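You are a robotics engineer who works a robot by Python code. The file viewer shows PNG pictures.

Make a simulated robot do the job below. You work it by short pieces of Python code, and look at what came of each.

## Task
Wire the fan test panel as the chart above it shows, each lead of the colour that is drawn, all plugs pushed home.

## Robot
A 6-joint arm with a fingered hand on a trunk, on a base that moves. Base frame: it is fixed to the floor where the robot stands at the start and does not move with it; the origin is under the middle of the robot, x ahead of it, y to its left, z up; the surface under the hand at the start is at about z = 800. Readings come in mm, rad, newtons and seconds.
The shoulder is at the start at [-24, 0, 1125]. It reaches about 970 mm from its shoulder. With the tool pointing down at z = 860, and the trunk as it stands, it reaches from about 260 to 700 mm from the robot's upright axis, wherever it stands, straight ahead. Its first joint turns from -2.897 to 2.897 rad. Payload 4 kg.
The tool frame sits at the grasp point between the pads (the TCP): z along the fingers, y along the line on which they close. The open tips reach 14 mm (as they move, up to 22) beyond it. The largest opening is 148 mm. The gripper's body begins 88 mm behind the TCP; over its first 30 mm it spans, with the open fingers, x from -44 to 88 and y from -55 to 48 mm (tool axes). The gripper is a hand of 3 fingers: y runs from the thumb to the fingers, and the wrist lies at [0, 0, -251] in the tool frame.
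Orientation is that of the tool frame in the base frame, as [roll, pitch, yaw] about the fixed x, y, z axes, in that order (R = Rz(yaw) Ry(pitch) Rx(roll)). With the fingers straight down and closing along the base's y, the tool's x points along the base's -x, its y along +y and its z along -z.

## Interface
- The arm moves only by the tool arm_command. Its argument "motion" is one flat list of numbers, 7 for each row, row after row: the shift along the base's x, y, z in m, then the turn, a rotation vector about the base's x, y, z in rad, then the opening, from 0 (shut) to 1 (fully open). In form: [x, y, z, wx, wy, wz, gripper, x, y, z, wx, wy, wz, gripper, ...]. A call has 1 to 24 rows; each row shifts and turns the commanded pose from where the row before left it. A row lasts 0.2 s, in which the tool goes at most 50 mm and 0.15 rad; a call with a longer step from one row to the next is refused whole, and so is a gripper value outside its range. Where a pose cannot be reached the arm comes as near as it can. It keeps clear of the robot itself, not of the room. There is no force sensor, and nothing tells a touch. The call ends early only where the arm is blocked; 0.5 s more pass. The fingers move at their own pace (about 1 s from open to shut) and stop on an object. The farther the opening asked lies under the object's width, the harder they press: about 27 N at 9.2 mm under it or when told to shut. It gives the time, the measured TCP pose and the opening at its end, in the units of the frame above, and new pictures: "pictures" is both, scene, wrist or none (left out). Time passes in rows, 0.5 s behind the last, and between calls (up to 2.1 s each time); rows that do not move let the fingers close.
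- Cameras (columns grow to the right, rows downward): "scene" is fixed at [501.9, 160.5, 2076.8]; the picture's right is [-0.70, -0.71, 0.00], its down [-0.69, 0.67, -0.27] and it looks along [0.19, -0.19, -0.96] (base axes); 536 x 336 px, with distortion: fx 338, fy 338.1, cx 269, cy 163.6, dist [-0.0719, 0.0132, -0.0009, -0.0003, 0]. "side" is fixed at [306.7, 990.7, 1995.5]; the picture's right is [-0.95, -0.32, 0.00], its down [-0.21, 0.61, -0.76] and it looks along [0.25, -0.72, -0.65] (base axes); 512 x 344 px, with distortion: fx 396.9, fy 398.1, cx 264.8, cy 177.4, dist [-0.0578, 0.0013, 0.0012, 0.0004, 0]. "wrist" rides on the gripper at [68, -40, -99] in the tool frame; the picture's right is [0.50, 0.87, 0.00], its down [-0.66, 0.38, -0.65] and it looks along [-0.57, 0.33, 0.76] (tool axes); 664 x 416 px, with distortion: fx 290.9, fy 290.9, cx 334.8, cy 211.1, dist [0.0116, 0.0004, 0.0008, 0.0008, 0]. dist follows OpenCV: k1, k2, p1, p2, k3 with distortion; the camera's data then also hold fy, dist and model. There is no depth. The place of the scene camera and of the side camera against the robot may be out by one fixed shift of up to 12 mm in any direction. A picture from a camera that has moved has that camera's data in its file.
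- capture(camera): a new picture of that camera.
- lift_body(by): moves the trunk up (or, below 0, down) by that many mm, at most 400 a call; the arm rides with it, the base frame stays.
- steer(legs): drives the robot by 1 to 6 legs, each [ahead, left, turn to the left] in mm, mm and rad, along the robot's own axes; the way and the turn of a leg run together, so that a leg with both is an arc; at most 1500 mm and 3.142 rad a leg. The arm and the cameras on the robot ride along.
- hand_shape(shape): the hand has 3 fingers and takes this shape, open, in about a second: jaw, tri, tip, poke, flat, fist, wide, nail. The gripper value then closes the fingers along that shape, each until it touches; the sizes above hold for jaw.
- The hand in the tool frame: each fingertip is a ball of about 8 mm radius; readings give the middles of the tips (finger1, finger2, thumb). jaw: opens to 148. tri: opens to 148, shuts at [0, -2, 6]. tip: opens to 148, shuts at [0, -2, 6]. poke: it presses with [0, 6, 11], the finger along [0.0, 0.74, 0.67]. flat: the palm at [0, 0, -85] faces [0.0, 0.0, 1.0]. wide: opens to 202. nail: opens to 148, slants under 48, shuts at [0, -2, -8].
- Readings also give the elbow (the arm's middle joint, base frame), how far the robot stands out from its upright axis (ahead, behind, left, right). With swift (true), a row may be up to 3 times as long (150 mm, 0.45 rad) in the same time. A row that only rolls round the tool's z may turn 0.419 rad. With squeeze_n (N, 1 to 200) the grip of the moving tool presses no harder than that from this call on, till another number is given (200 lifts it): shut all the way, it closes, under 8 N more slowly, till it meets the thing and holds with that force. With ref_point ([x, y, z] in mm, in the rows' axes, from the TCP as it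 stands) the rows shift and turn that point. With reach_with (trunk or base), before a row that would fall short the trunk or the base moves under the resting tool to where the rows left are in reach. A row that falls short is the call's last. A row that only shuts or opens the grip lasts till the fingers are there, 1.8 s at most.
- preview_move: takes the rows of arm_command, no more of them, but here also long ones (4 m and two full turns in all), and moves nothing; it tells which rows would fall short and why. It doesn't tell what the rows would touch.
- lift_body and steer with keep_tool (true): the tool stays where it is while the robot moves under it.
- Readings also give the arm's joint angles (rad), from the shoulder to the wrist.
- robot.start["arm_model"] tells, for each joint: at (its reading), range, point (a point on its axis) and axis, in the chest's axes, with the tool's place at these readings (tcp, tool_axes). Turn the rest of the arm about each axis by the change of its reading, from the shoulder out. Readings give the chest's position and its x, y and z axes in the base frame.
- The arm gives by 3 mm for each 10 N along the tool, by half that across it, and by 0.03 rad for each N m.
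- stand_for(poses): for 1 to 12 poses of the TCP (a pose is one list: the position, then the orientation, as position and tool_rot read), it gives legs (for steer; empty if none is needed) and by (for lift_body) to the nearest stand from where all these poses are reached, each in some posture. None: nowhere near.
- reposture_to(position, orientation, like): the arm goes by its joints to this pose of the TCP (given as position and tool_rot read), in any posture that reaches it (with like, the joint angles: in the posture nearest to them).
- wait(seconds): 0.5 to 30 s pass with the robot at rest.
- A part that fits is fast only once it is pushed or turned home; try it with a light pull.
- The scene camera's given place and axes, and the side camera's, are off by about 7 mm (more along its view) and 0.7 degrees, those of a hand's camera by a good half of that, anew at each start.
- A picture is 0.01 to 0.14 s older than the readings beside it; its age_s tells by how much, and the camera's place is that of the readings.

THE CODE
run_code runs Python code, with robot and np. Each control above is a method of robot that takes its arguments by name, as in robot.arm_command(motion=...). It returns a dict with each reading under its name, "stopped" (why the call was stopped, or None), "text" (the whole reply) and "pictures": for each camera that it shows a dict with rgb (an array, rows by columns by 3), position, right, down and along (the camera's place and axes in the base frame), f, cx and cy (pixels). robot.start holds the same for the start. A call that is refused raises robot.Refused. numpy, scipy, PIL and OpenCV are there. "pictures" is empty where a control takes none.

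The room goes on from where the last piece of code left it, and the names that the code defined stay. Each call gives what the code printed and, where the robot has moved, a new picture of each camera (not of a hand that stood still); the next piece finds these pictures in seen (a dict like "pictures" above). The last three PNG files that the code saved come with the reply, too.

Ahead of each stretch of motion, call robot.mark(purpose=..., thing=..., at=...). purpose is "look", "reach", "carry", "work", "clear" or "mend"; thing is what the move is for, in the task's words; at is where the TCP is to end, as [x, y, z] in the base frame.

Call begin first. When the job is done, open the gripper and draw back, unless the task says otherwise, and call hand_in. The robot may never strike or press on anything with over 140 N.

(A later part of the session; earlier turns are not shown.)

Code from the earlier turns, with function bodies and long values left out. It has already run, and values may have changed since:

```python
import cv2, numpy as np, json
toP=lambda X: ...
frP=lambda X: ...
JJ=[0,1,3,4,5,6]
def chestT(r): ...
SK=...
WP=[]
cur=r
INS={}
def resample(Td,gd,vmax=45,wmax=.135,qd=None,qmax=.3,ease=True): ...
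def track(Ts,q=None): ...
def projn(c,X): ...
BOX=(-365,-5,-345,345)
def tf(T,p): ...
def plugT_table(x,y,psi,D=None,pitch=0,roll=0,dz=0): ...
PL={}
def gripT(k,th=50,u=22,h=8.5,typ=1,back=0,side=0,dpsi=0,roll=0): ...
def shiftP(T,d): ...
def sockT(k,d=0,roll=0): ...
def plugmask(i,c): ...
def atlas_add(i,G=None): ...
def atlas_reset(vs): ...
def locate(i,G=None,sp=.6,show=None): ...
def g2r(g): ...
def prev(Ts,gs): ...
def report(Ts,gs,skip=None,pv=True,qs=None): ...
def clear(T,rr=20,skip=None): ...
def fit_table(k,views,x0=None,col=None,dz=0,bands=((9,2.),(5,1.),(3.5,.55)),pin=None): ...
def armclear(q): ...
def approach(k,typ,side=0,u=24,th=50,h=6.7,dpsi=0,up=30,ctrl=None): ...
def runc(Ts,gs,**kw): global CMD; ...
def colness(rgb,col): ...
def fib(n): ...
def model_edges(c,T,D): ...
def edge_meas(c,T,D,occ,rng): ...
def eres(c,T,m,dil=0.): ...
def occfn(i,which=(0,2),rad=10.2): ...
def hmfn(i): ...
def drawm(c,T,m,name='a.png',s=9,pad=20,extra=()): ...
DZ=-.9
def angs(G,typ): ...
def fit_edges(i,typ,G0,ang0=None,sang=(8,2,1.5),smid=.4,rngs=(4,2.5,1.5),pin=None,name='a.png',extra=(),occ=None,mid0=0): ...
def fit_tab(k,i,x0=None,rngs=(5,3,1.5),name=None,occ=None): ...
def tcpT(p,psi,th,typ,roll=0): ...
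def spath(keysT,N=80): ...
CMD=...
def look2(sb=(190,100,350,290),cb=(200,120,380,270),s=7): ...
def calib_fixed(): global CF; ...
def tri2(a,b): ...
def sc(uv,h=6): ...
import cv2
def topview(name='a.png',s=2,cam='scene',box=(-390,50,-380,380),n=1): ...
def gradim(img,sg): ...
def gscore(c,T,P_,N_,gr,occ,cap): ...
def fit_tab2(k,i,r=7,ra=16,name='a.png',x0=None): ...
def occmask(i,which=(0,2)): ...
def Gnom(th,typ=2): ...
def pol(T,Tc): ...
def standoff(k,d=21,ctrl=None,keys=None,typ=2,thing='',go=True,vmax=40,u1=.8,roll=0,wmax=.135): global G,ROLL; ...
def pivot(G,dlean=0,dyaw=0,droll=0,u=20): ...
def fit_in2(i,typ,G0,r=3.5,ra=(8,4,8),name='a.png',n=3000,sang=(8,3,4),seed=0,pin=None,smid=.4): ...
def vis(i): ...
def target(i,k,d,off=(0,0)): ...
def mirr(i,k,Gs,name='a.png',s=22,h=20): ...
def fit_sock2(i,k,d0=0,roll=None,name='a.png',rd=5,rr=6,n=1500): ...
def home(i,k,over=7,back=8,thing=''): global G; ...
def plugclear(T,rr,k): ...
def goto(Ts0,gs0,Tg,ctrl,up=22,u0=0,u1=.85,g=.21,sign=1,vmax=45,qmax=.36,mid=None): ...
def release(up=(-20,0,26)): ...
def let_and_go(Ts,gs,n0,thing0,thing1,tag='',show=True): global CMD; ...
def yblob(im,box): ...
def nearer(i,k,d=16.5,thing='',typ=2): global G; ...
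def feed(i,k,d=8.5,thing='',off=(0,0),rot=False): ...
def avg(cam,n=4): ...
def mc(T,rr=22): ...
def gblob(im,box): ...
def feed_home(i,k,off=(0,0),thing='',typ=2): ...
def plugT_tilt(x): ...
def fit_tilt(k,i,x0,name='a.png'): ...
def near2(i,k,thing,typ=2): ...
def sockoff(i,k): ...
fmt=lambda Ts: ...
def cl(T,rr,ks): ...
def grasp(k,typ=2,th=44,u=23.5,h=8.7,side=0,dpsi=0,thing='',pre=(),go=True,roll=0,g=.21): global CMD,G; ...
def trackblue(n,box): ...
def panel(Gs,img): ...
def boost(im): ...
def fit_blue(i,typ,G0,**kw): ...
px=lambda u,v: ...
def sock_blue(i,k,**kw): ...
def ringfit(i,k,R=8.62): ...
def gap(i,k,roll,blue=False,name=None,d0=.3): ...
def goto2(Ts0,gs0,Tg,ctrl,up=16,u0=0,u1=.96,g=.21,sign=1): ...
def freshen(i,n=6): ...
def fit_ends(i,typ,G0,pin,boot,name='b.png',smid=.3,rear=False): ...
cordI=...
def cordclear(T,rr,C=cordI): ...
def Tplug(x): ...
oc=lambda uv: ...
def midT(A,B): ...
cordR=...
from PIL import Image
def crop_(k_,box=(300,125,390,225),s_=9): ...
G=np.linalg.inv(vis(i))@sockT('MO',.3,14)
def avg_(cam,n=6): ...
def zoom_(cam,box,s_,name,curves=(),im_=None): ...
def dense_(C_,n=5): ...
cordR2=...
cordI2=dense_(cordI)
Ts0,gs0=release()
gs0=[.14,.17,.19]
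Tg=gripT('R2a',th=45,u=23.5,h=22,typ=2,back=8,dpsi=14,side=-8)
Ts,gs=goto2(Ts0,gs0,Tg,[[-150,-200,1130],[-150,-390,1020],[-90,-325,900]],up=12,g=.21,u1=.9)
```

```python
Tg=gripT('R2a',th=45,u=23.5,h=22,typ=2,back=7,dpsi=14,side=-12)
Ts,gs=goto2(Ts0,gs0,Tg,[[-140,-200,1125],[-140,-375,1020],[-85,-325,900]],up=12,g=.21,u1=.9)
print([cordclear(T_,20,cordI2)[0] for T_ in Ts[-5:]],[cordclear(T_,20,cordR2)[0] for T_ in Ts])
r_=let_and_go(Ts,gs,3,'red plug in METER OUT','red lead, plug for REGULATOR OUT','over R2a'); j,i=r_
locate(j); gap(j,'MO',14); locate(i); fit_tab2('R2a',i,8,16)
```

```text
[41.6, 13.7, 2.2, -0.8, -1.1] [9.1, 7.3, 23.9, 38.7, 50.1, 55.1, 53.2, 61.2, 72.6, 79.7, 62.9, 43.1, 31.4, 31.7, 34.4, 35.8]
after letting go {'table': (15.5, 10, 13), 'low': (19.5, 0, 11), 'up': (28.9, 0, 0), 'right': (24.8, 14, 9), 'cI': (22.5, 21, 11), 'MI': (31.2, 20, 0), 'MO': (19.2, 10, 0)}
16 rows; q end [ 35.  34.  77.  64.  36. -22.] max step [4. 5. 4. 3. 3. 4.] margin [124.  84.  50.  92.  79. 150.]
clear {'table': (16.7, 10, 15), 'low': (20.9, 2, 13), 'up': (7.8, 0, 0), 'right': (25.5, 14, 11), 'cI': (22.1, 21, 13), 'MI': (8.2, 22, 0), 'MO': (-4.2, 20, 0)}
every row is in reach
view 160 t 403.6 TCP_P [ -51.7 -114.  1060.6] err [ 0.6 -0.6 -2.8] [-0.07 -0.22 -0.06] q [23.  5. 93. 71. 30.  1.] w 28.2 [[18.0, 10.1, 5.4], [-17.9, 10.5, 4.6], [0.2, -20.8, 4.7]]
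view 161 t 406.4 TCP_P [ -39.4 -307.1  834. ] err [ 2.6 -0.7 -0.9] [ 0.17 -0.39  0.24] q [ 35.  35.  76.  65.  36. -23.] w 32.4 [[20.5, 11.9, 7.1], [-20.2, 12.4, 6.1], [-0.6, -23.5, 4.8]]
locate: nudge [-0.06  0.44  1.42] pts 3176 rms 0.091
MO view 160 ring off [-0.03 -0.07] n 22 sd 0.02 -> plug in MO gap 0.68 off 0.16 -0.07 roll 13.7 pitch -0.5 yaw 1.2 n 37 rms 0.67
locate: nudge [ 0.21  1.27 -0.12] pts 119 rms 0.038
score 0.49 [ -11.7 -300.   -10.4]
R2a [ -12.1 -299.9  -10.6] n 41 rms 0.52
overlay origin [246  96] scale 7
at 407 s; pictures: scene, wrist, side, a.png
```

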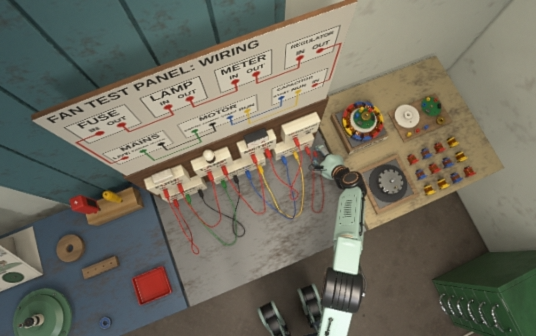

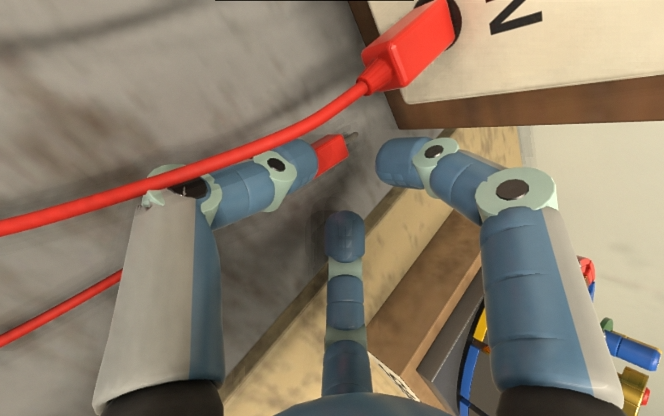

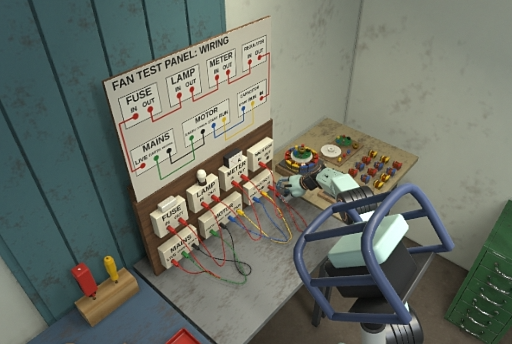

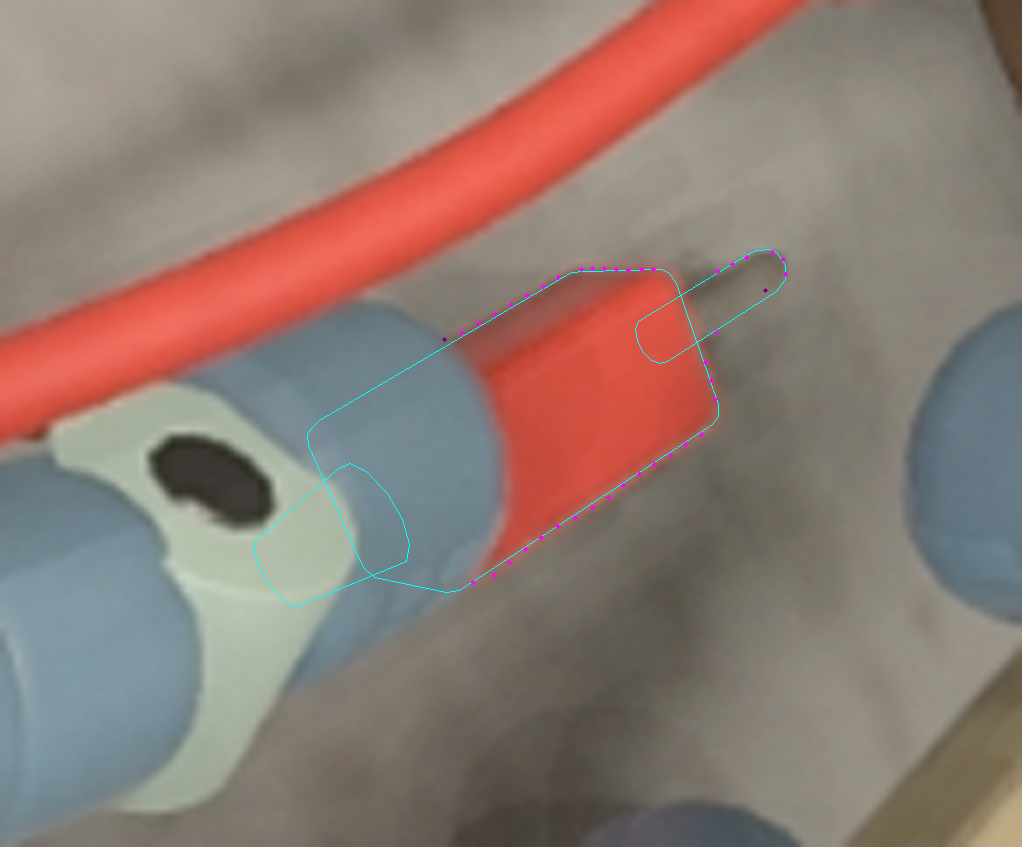

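```python
th='red lead, plug for REGULATOR OUT'
pre_=[gripT('R2a',th=45,u=24,h=20.5,typ=2,back=2,dpsi=12,side=-2.5)]
Tq_=gripT('R2a',th=45,u=24,h=8.7,typ=2,dpsi=11,side=-2)
print({k:v for k,v in clear(Tq_,23).items() if v[0]<22},cordclear(Tq_,23,cordI2))
Tpl_=plugT_table(*PL['R2a'],dz=DZ)
for T_ in (pre_[0],Tq_): print(np.round(tf(np.linalg.inv(Tpl_)@T_,np.array(cur['fingertips'])),1).tolist())
grasp('R2a',typ=2,th=45,u=24,h=8.7,dpsi=11,side=-2,thing=th,g=.21,pre=pre_,go=False)
```

```text
{'table': (2.2, 10), 'low': (7.2, 1), 'cI': (17.2, 3)} (-9.6, 25, 24)
[[-1.2, 2.7, 39.5], [-21.7, -22.9, 15.4], [-31.8, 16.8, 15.7]]
[[0.9, 2.8, 27.7], [-20.1, -22.5, 3.6], [-29.5, 17.4, 3.9]]
6 rows; q end [ 33.  34.  79.  65.  30. -21.] max step [2. 2. 2. 2. 3. 4.] margin [130.  84.  68.  99.  83. 151.]
clear {'table': (1.7, 20, 3), 'low': (11.2, 2, 1), 'cI': (17.1, 4, 3)}
every row is in reach
at 407 s; pictures: scene, wrist, side
```

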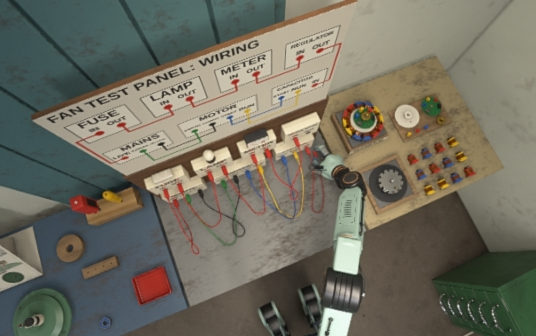

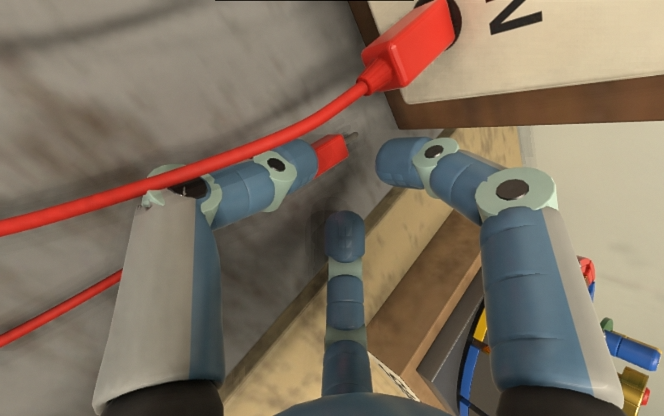

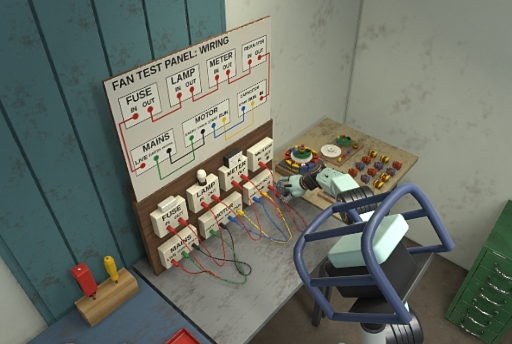

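```python
i=grasp('R2a',typ=2,th=45,u=23.3,h=8.7,dpsi=10,side=-2,thing=th,g=.21,pre=pre_)
```

```text
7 rows; q end [ 33.  34.  79.  65.  29. -20.] max step [2. 2. 2. 2. 3. 4.] margin [130.  84.  68.  99.  83. 152.]
clear {'table': (1.7, 20, 4), 'low': (10.7, 2, 2), 'cI': (17.4, 4, 4)}
every row is in reach
view 162 t 408.4 TCP_P [ -33.3 -297.7  818.9] err [1.4 0.3 1.2] [-0.04 -0.62  0.2 ] q [ 33.  35.  79.  66.  30. -21.] w 12.4 [[4.5, 3.5, 1.2], [-11.5, 8.9, 4.6], [0.2, -11.2, 4.5]]
[[-16.4  -1.7  21.8]
 [-19.5 -15.1  11.5]
 [-23.6   7.8  11.5]]
score 0.42 [46.9  1.5  2.9]
in hand: lean,roll,yaw [47.9  1.1  3.1] tips in plug [[-17.2, 1.2, 14.2], [-21.5, -11.5, 3.4], [-22.7, 11.7, 4.0]] pin tip [11.85 11.44 33.74] n 24 rms 0.62
overlay origin [288 125] scale 9
at 408 s; pictures: scene, wrist, side, a.png
```

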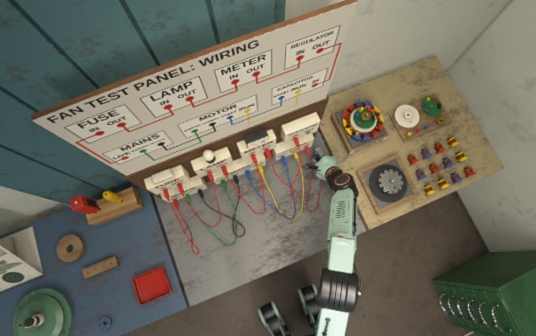

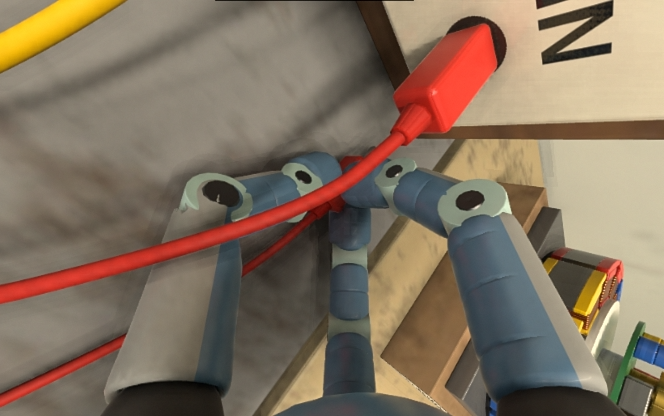

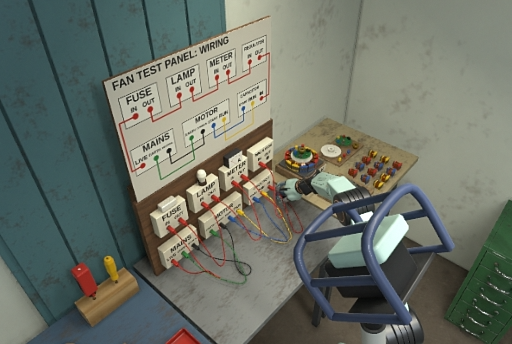

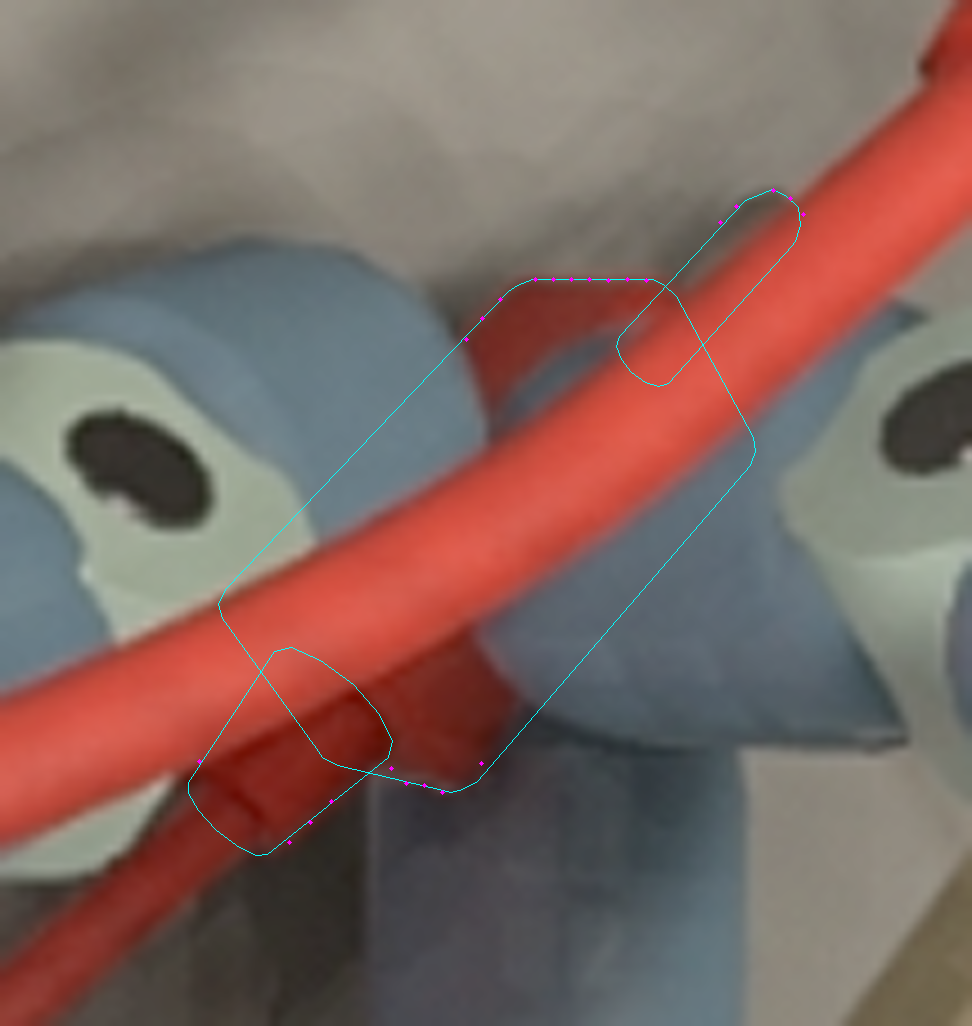

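```python
Gt=G.copy(); G=pivot(Gt,10)
keysR=[tcpT([-42,-318,829],1,45,2,0),tcpT([-60,-322,880],1,47,2,0),tcpT([-82,-298,980],0,52,2,4),tcpT([-76,-264,1032],0,56,2,8)]
standoff('RO',d=22,keys=keysR,typ=2,thing=th,roll=8,vmax=36,wmax=.148,go=False)
Te_=sockT('RO',22,8)@np.linalg.inv(G); Td_=spath([CMD]+keysR+[shiftP(Te_,[-12,0,0])]); Ts_,_=resample(Td_,np.zeros(len(Td_)),vmax=36,wmax=.148,qd=track(Td_))
for T_,q_ in zip(Ts_,track(Ts_)): print(np.round(toP(T_[:3,3])),np.round(np.degrees(q_[JJ])),cordclear(T_,14,cordR2),cordclear(T_,14,cordI2),np.round(toP(tf(T_@G,[14,0,0]))),{k:v for k,v in clear(T_,14).items() if v[0]<22})
for T_ in Td_[:24:2]: print(np.round(toP(T_[:3,3])),cordclear(T_,14,cordI2))
for ro in (0,5,10,15):
    Th_=sockT('RO',0,ro)@np.linalg.inv(G); c_=clear(Th_,14); print(ro,{k:v for k,v in c_.items() if v[0]<25},pol(Th_,chestT(cur)),cordclear(Th_,14,cordR2))
```

```text
at home {'table': (218.3, 12), 'low': (91.8, 10), 'up': (5.0, 0), 'board': (41.0, 0), 'right': (140.9, 14), 'cI': (143.7, 12), 'mC': (277.9, 24), 'cR': (150.5, 20), 'neut': (396.9, 24), 'earth': (441.0, 24), 'mE': (317.8, 24), 'live': (485.8, 24), 'FI': (433.0, 34), 'FO': (387.0, 34), 'LI': (290.6, 34), 'mR': (208.4, 23), 'cS': (159.9, 22), 'mS': (241.0, 24), 'MI': (144.6, 24), 'LO': (244.6, 24), 'RI': (6.0, 22), 'MO': (98.4, 24)} 45/68/-9
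11 rows; q end [ 37.  18.  78.  70.  45. -12.] max step [2. 3. 2. 2. 4. 3.] margin [124.  83.  63.  92.  70. 150.]
clear {'table': (9.0, 20, 0), 'low': (26.9, 2, 0), 'up': (27.0, 0, 10), 'right': (24.6, 14, 2), 'cI': (34.4, 22, 1), 'RI': (18.6, 21, 10)}
every row is in reach
[ -39. -316.  825.] [ 35.  35.  76.  64.  33. -21.] (46.5, 34, 19) (9.7, 24, 24) [  -5. -319.  807.] {'table': (9.0, 20)}
[ -53. -321.  855.] [ 37.  32.  78.  65.  36. -22.] (41.9, 34, 16) (19.9, 24, 22) [ -18. -325.  837.] {}
[ -62. -322.  887.] [ 38.  29.  79.  65.  37. -21.] (40.8, 34, 13) (34.4, 22, 11) [ -26. -325.  870.] {}
[ -69. -317.  919.] [ 39.  26.  81.  65.  39. -20.] (47.0, 34, 10) (55.4, 21, 10) [ -33. -320.  903.] {}
[ -76. -308.  951.] [ 40.  22.  82.  65.  41. -18.] (63.7, 34, 9) (79.6, 20, 5) [ -40. -311.  936.] {}
[ -82. -297.  982.] [ 40.  19.  83.  66.  42. -16.] (60.6, 24, 14) (106.8, 20, 5) [ -46. -300.  968.] {}
[ -83. -280. 1011.] [ 40.  16.  84.  67.  43. -13.] (48.6, 23, 10) (133.0, 20, 5) [ -46. -283.  998.] {}
[ -72. -261. 1035.] [ 39.  15.  83.  70.  44. -12.] (32.9, 22, 6) (151.3, 10, 4) [ -35. -263. 1023.] {}
[ -58. -253. 1039.] [ 38.  17.  81.  72.  45. -14.] (21.8, 22, 5) (152.4, 10, 0) [ -20. -254. 1028.] {}
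[ -35. -298.  818.] (-7.3, 25, 25)
[ -36. -303.  818.] (-3.3, 25, 25)
[ -36. -308.  820.] (1.3, 25, 25)
[ -38. -312.  822.] (5.8, 25, 25)
[ -39. -315.  824.] (9.5, 24, 24)
[ -41. -317.  827.] (10.3, 24, 24)
[ -43. -318.  831.] (10.5, 24, 24)
[ -46. -319.  835.] (11.1, 24, 24)
[ -48. -320.  841.] (12.7, 24, 23)
[ -51. -321.  848.] (15.9, 24, 23)
[ -53. -321.  855.] (20.3, 24, 22)
[ -56. -322.  863.] (23.4, 23, 16)
0 {'up': (5.0, 0), 'RI': (5.2, 22)} 39/65/-13 (8.5, 23, 3)
5 {'up': (5.0, 0), 'RI': (5.7, 22)} 42/67/-10 (10.8, 23, 3)
10 {'up': (5.0, 0), 'RI': (6.4, 22)} 46/69/-8 (13.3, 22, 0)
15 {'up': (5.0, 0), 'RI': (7.5, 22)} 49/71/-5 (14.9, 22, 0)
at 408 s; pictures: scene, wrist, side
```

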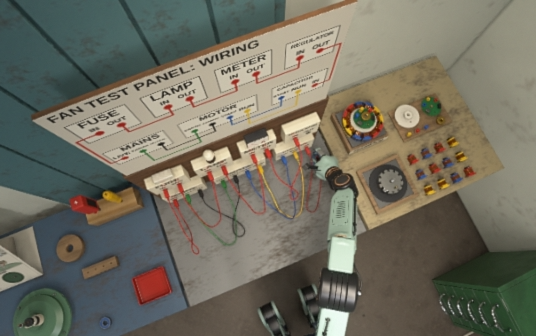

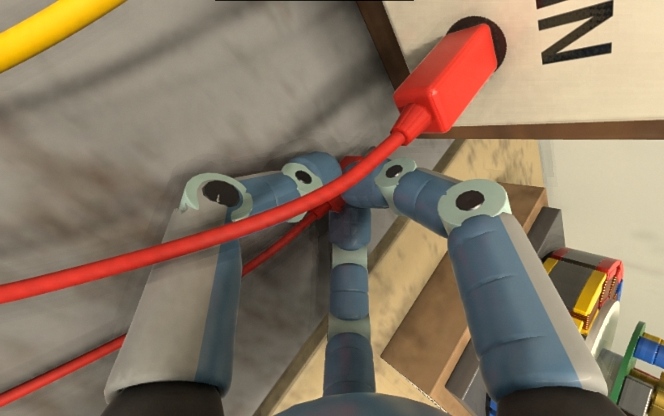

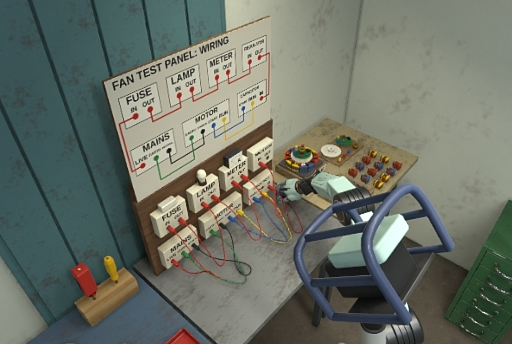

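```python
i=standoff('RO',d=22,keys=keysR,typ=2,thing=th,roll=8,vmax=36,wmax=.148)
print(ringfit(i,'RO')); print(SK['RO'])
```

```text
at home {'table': (218.3, 12), 'low': (91.8, 10), 'up': (5.0, 0), 'board': (41.0, 0), 'right': (140.9, 14), 'cI': (143.7, 12), 'mC': (277.9, 24), 'cR': (150.5, 20), 'neut': (396.9, 24), 'earth': (441.0, 24), 'mE': (317.8, 24), 'live': (485.8, 24), 'FI': (433.0, 34), 'FO': (387.0, 34), 'LI': (290.6, 34), 'mR': (208.4, 23), 'cS': (159.9, 22), 'mS': (241.0, 24), 'MI': (144.6, 24), 'LO': (244.6, 24), 'RI': (6.0, 22), 'MO': (98.4, 24)} 45/68/-9
11 rows; q end [ 37.  18.  78.  70.  45. -12.] max step [2. 3. 2. 2. 4. 3.] margin [124.  83.  63.  92.  70. 150.]
clear {'table': (9.0, 20, 0), 'low': (26.9, 2, 0), 'up': (27.0, 0, 10), 'right': (24.6, 14, 2), 'cI': (34.4, 22, 1), 'RI': (18.6, 21, 10)}
every row is in reach
view 163 t 411.1 TCP_P [ -44.8 -253.1 1038. ] err [ 1.   0.4 -0.7] [ 0.1  -0.25 -0.18] q [ 37.  18.  78.  71.  45. -13.] w 10.8 [[3.7, 0.9, 0.3], [-10.6, 8.5, 6.6], [0.2, -12.6, 4.8]]
score 0.47 [58.2 -0.8  1.9]
in hand: lean,roll,yaw [58.9 -0.1  1.8] tips in plug [[-21.1, 2.1, 12.9], [-19.7, -11.6, 2.3], [-22.6, 12.0, 2.2]] pin tip [ 8.18  7.17 36.99] n 24 rms 0.74
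overlay origin [290 124] scale 9
locate: nudge [-0.05  0.99 -0.41] pts 1750 rms 0.070
overlay origin [288 105] scale 10
plug face vs socket [-21.71   2.91  -0.83] pin tip [-7.71  3.25 -0.96] roll,pitch,yaw [8.7 0.5 1.4]
(np.float64(-253.9322641664772), np.float64(1027.816513227018), 90, 0.0662110107743435)
(np.float64(-253.85001435103473), np.float64(1028.2451300422535))
at 411 s; pictures: scene, wrist, side, b.png, a.png
```

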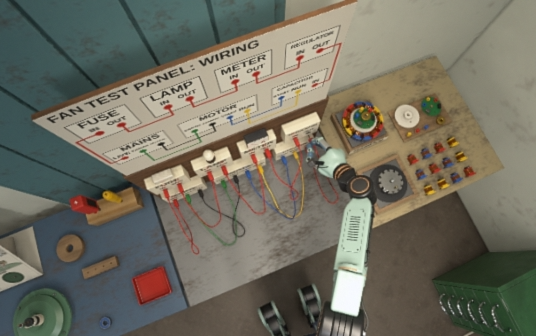

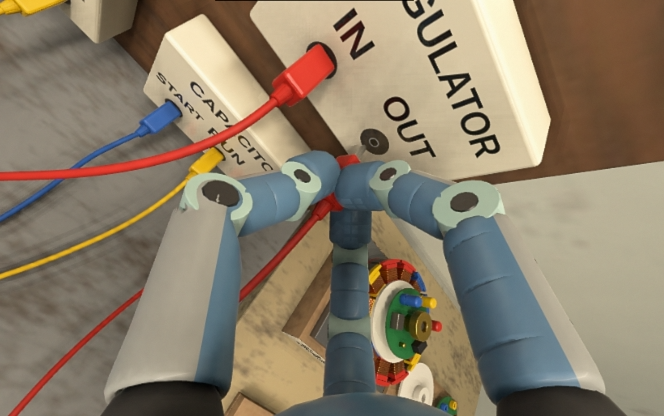

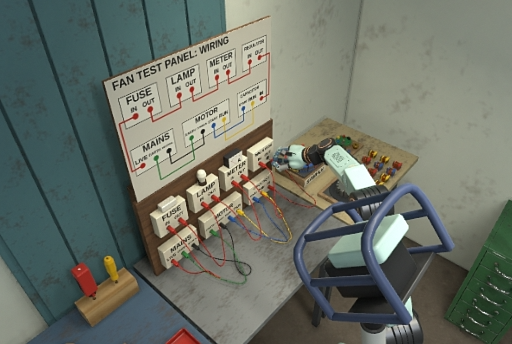

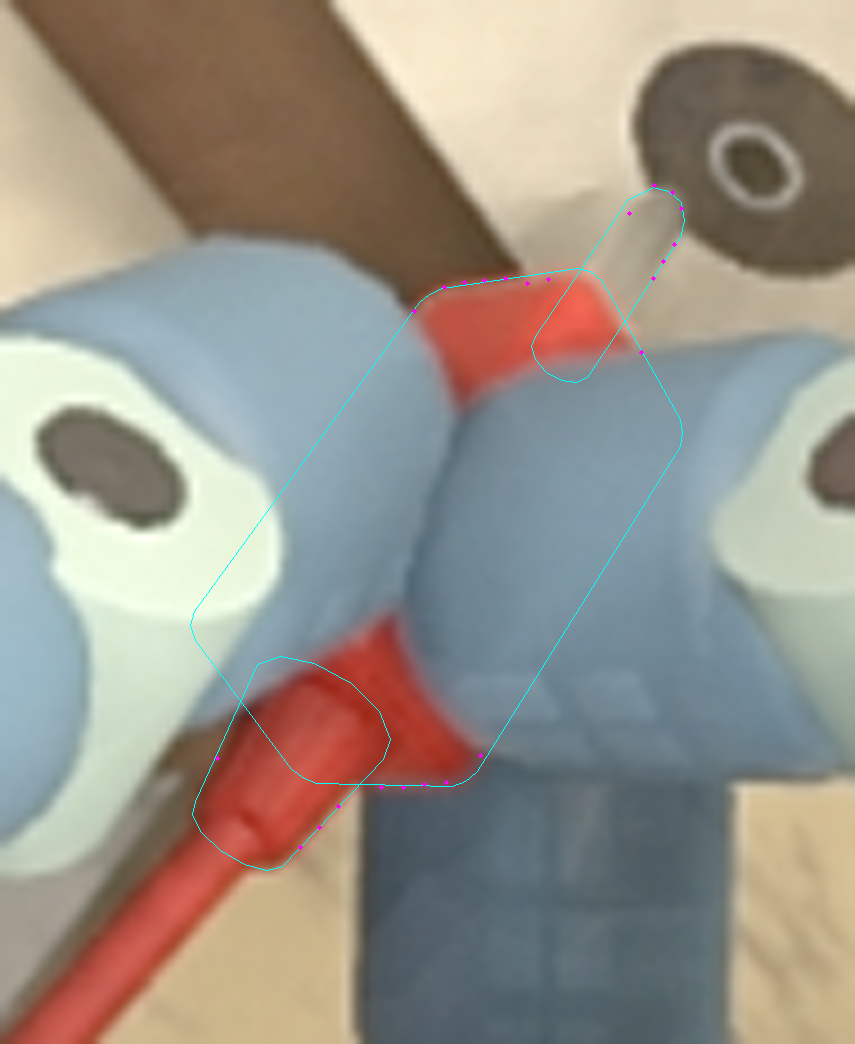

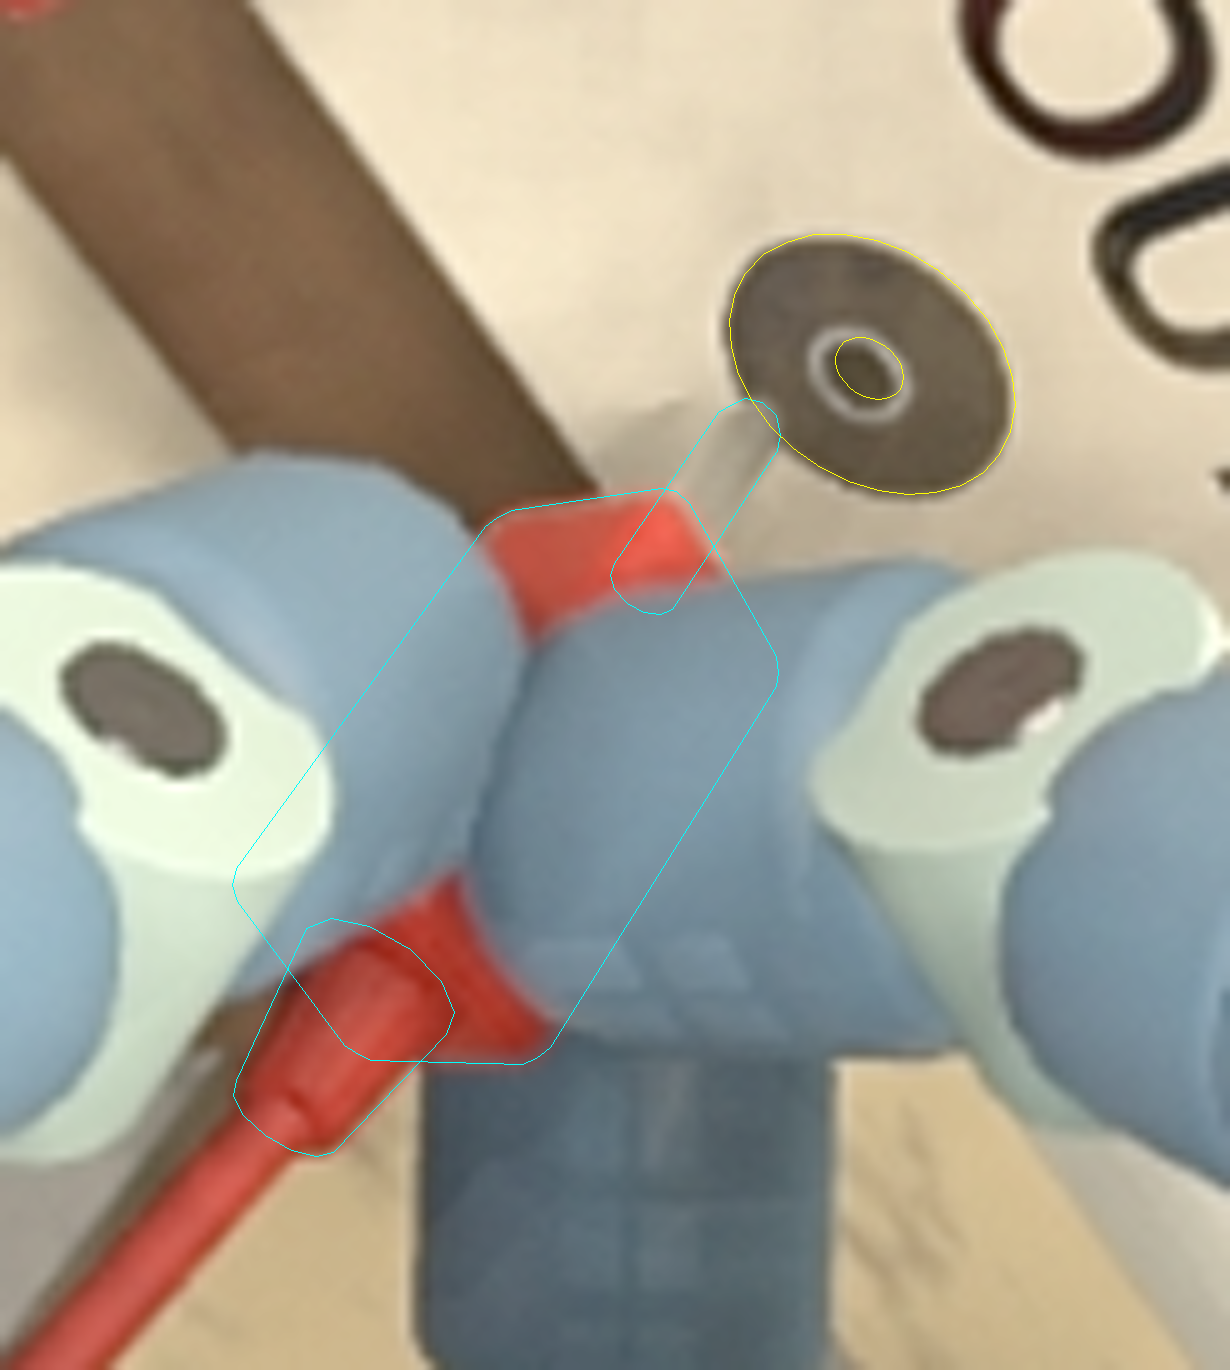

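```python
SK['RO']=(-253.93,1027.8)
freshen(i,6); locate(i,G); Ga_=G.copy(); G2_=fit_in2(i,2,G,r=1.5,ra=(4,3,4),name=None)
for g_ in (Ga_,G2_): print(np.round(tf(np.linalg.inv(sockT('RO'))@vis(i)@g_,[14,0,0]),2))
G=midT(Ga_,G2_); atlas_add(i,G)
gap(i,'RI',0)
Gp=G.copy(); i=near2(i,'RO',th,2)
```

```text
locate: nudge [-0.07  0.95 -0.41] pts 1745 rms 0.069
score 0.47 [58.3 -1.   2.1]
in hand: lean,roll,yaw [58.9 -0.   1.8] tips in plug [[-21.2, 2.1, 12.9], [-19.8, -11.6, 2.3], [-22.7, 12.0, 2.2]] pin tip [ 8.19  7.18 37.04] n 25 rms 0.80
[-7.73  3.3  -0.52]
[-7.69  3.29 -0.53]
RI view 163 ring off [0.1  0.01] n 13 sd 0.03 -> plug in RI gap 0.56 off 0.32 0.03 roll 0.5 pitch 0.1 yaw -0.4 n 75 rms 0.78
2 rows; q end [ 37.  18.  78.  71.  43. -12.] max step [0. 0. 0. 1. 1. 1.] margin [127. 100.  69.  93.  71. 160.]
clear {'up': (22.1, 0, 1), 'RI': (17.0, 22, 1)}
every row is in reach
view 164 t 412.2 TCP_P [ -39.  -255.2 1038.3] err [ 1.7  0.5 -0.6] [-0.07 -0.33  0.25] q [ 36.  19.  78.  71.  43. -13.] w 10.8 [[3.7, 0.9, 0.3], [-10.6, 8.5, 6.6], [0.2, -12.6, 4.8]]
locate: nudge [-0.22  0.2  -0.36] pts 3210 rms 0.037
score 0.42 [55.9  1.1 -0.6]
in hand: lean,roll,yaw [58.   3.4  1.2] tips in plug [[-21.1, 1.8, 13.8], [-20.0, -11.2, 2.3], [-22.7, 12.3, 3.7]] pin tip [ 8.11  7.36 37.19] n 26 rms 0.70
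overlay origin [296 115] scale 9
plug face vs socket [-15.84  -0.79  -0.21] pin tip [-1.84 -0.58  0.07] roll,pitch,yaw [ 4.4 -1.1  0.9]
with the earlier fit [-2.01 -0.4   0.16]
at 412 s; pictures: scene, wrist, side, a.png, b.png
```

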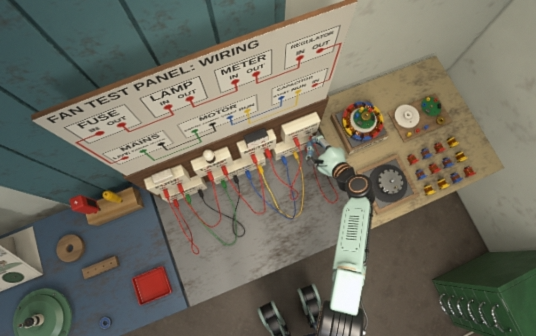

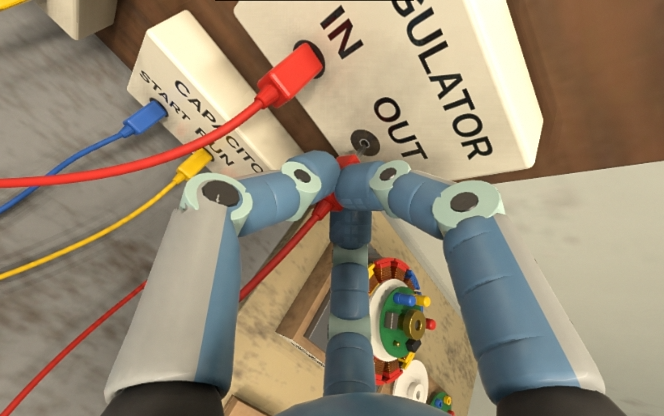

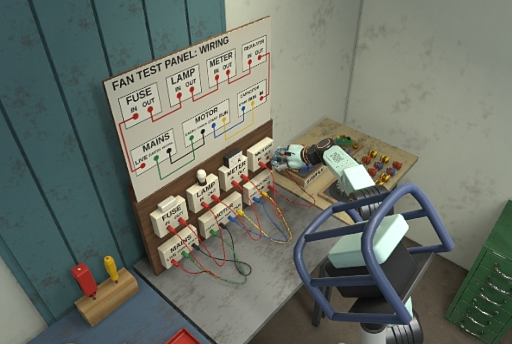

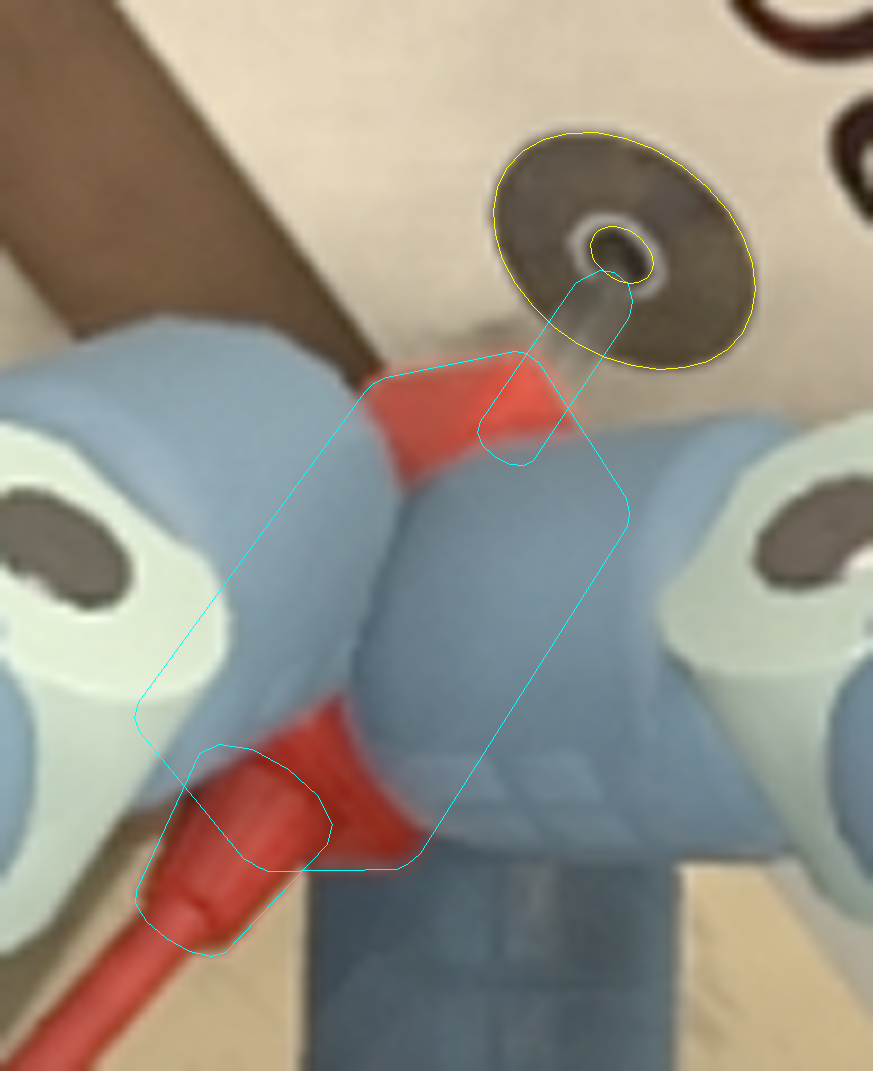

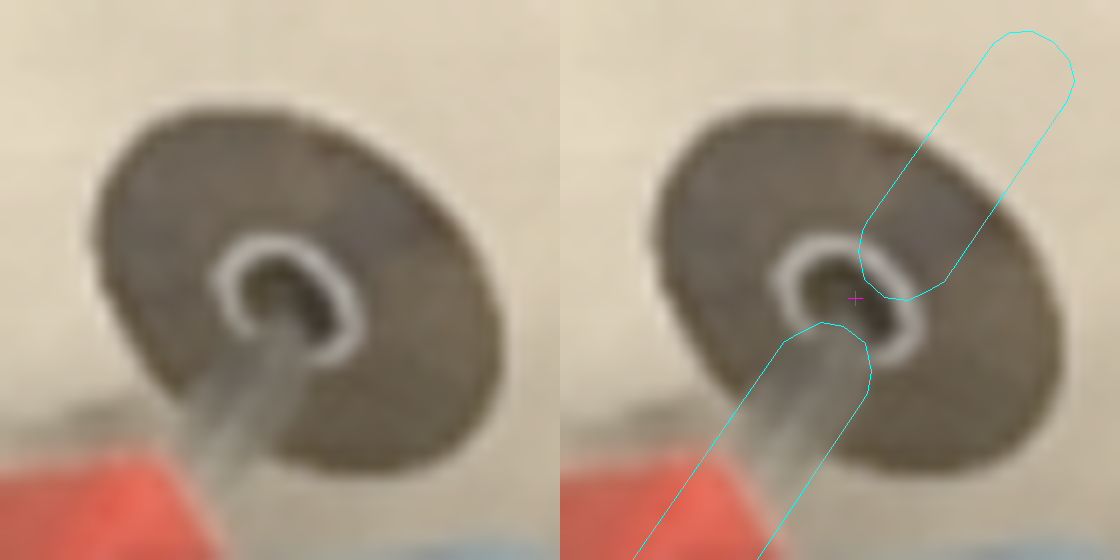

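```python
G=midT(Gp,G)
i=feed_home(i,'RO',(0,0),th,2)
freshen(i,6); locate(i,G); gap(i,'RO',7,False,'b.png'); print(WP[i]['tag'])
```

```text
4 rows; q end [ 36.  19.  77.  70.  43. -11.] max step [0. 0. 1. 1. 0. 1.] margin [128.  99.  69.  93.  72. 160.]
clear {'up': (14.6, 0, 3), 'RI': (11.4, 22, 3)}
every row is in reach
view 165 t 413.4 TCP_P [ -34.1 -254.1 1038.4] err [-0.8  1.1 -0.4] [-0.01 -0.27  0.29] q [ 36.  19.  77.  71.  43. -12.] w 11.2 [[2.2, 0.6, 1.2], [-10.6, 8.5, 6.6], [0.2, -12.6, 4.8]]
locate: nudge [ 0.22  0.46 -0.09] pts 3064 rms 0.044
overlay origin [296 123] scale 9
plug face vs socket [-10.56   0.71   0.35] pin tip [3.43 0.86 0.48] roll,pitch,yaw [ 6.1 -0.5  0.6]
score 0.44 [60.2  1.2  3.1]
in hand: lean,roll,yaw [60.7 -1.5  4. ] tips in plug [[-20.7, 1.6, 10.8], [-18.5, -11.8, 2.3], [-22.3, 11.7, 1.5]] pin tip [ 6.71  7.53 36.6 ] n 21 rms 0.42
lag -2.1 face now [-11.5   0.4   0.2]
7 rows; q end [ 35.  20.  75.  69.  42. -10.] max step [0. 1. 2. 1. 0. 2.] margin [128.  97.  71.  95.  73. 162.]
clear {'up': (-1.5, 0, 2), 'board': (34.5, 0, 2), 'RI': (5.2, 23, 2)}
every row is in reach
view 166 t 415.3 TCP_P [ -23.7 -253.7 1039.1] err [1.9 1.5 0.3] [-0.08 -0.46  0.21] q [ 35.  20.  75.  70.  42. -11.] w 11.2 [[2.2, 0.6, 1.2], [-10.6, 8.5, 6.6], [0.2, -12.6, 4.8]]
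locate: nudge [-0.48  0.42 -0.02] pts 2721 rms 0.056
by the hand [-0.8  1.   1.1]
plug in RO gap 0.48 off 0.18 -0.01 roll 4.3 pitch -1.7 yaw 0.1 n 19 rms 1.00
overlay origin [289 125] scale 9
locate: nudge [-0.47  0.42 -0.02] pts 2679 rms 0.056
RO view 166 ring off [0.03 0.14] n 21 sd 0.07 -> plug in RO gap 0.03 off 0.08 0.04 roll 8.1 pitch -0.8 yaw 0.6 n 15 rms 0.80
overlay origin [291 125] scale 9
home RO
at 415 s; pictures: scene, wrist, side, a.png, b.png
```

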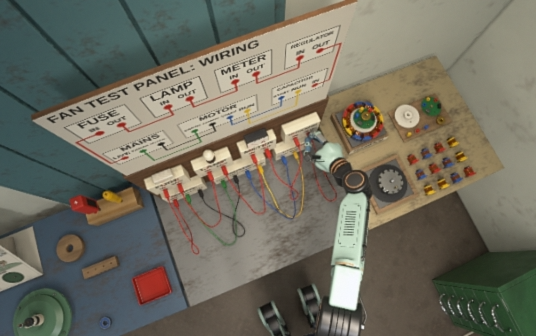

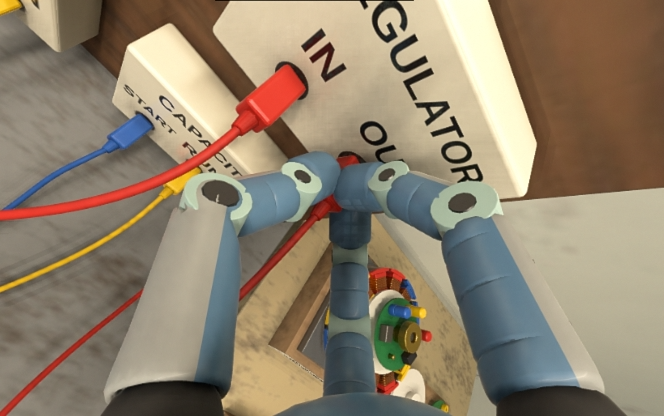

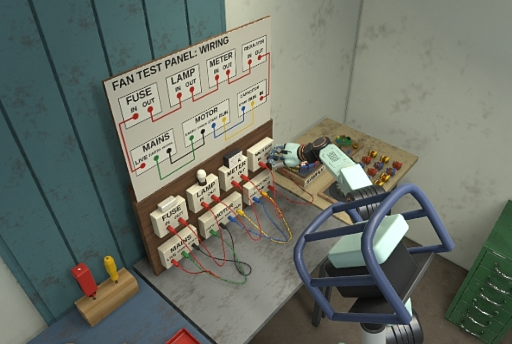

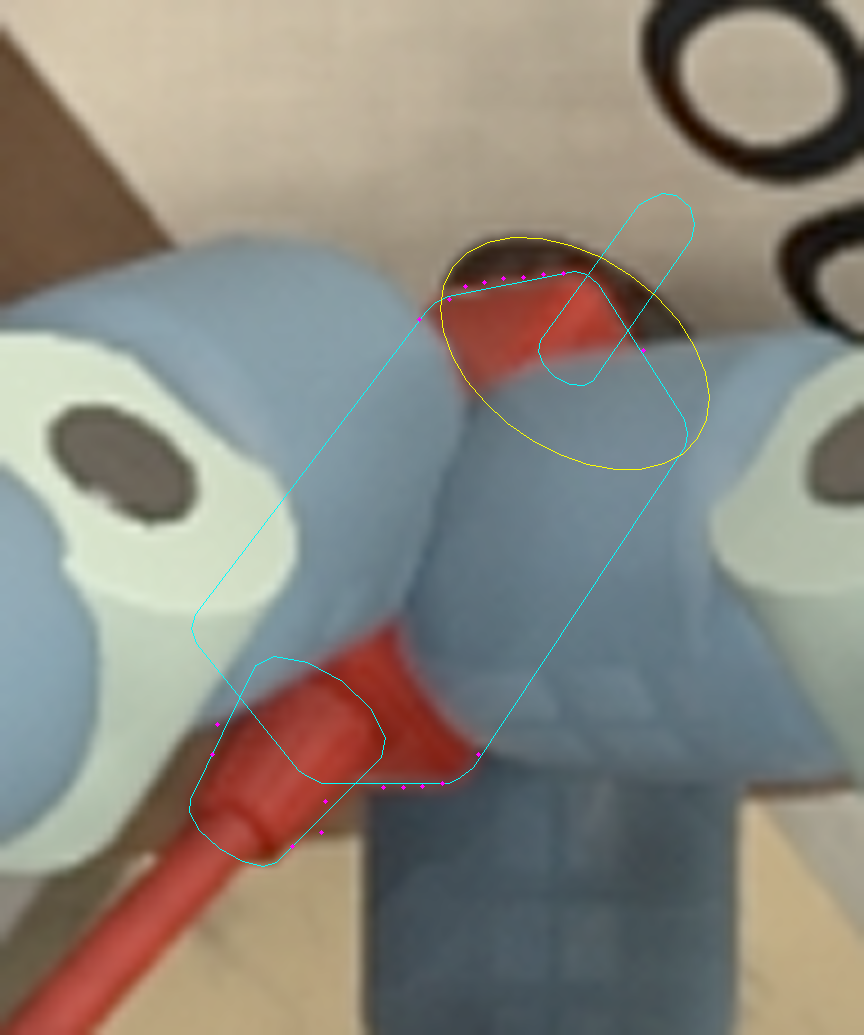

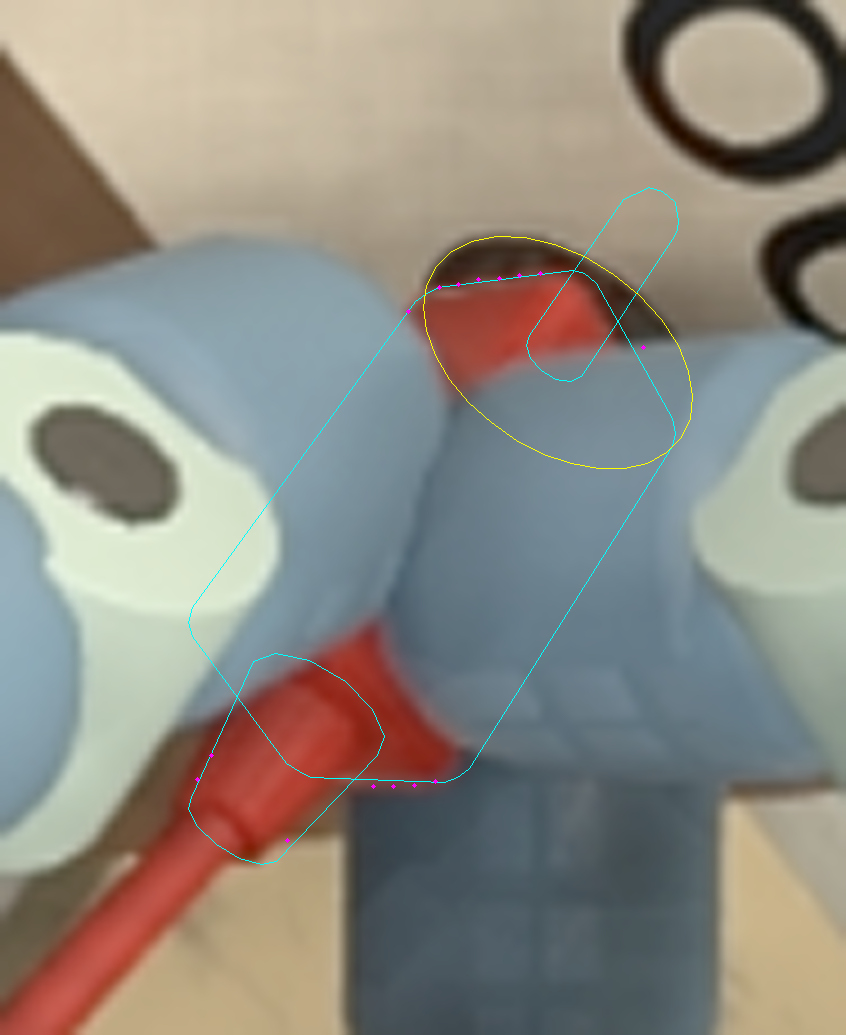

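```python
INS['RO']='R'
Ts0,gs0=release(); gs0=[.14,.17,.19]
assert report(Ts0,gs0)
robot.mark(purpose='clear',thing='red plug in REGULATOR OUT',at=Ts0[-1][:3,3].tolist())
j=runc(Ts0,gs0,tag='let go RO'); freshen(j,8); locate(j)
gap(j,'RO',7,False,'b.png'); gap(j,'RI',0)
print(INS)
for k_,v_,ro in (('cI',161,0),('cI',162,0),('MI',159,10),('MI',160,10)):
    try: gap(v_,k_,ro)
    except Exception as e: print(k_,v_,e)
```

```text
3 rows; q end [38. 16. 77. 68. 45. -9.] max step [2. 3. 1. 1. 3. 2.] margin [126.  98.  70.  94.  70. 161.]
clear {'up': (7.0, 0, 0), 'RI': (7.6, 22, 0), 'RO': (-3.2, 20, 0)}
every row is in reach
view 167 t 417.0 TCP_P [ -51.6 -257.5 1064.4] err [ 0.1  1.3 -1.1] [-0.03 -0.34  0.17] q [ 38.  16.  78.  69.  45. -10.] w 27.1 [[18.4, 10.9, 6.2], [-19.0, 10.8, 5.2], [-1.0, -21.8, 6.5]]
locate: nudge [-0.36  0.89 -0.45] pts 2742 rms 0.048
RO view 167 ring off [-0.01 -0.07] n 18 sd 0.03 -> plug in RO gap 0.67 off 0.26 -0.08 roll 4.0 pitch -1.3 yaw 0.3 n 40 rms 0.62
overlay origin [284 104] scale 9
RI view 167 ring off [ 0.03 -0.01] n 10 sd 0.05 -> plug in RI gap 0.82 off 0.17 0.17 roll -1.4 pitch 0.2 yaw -0.5 n 54 rms 0.72
{'cI': 'R', 'mC': 'K', 'cR': 'Y', 'neut': 'K', 'earth': 'G', 'mE': 'G', 'live': 'R', 'FI': 'R', 'FO': 'R', 'LI': 'R', 'mR': 'Y', 'cS': 'B', 'mS': 'B', 'MI': 'R', 'LO': 'R', 'RI': 'R', 'MO': 'R', 'RO': 'R'}
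cI view 161 ring off [1.19 0.04] n 19 sd 0.39 -> plug in cI gap 0.79 off -0.65 0.18 roll -2.4 pitch -0.0 yaw 0.2 n 49 rms 0.79
cI 162 'fit'
MI view 159 ring off [0.07 0.01] n 20 sd 0.05 -> plug in MI gap 0.52 off 0.12 0.01 roll 9.6 pitch -0.1 yaw 0.2 n 49 rms 0.71
MI view 160 ring off [-0.05 -0.06] n 10 sd 0.03 -> plug in MI gap 0.64 off 0.11 0.06 roll 9.4 pitch 0.3 yaw -0.1 n 53 rms 0.74
at 417 s; pictures: scene, wrist, side, b.png
```

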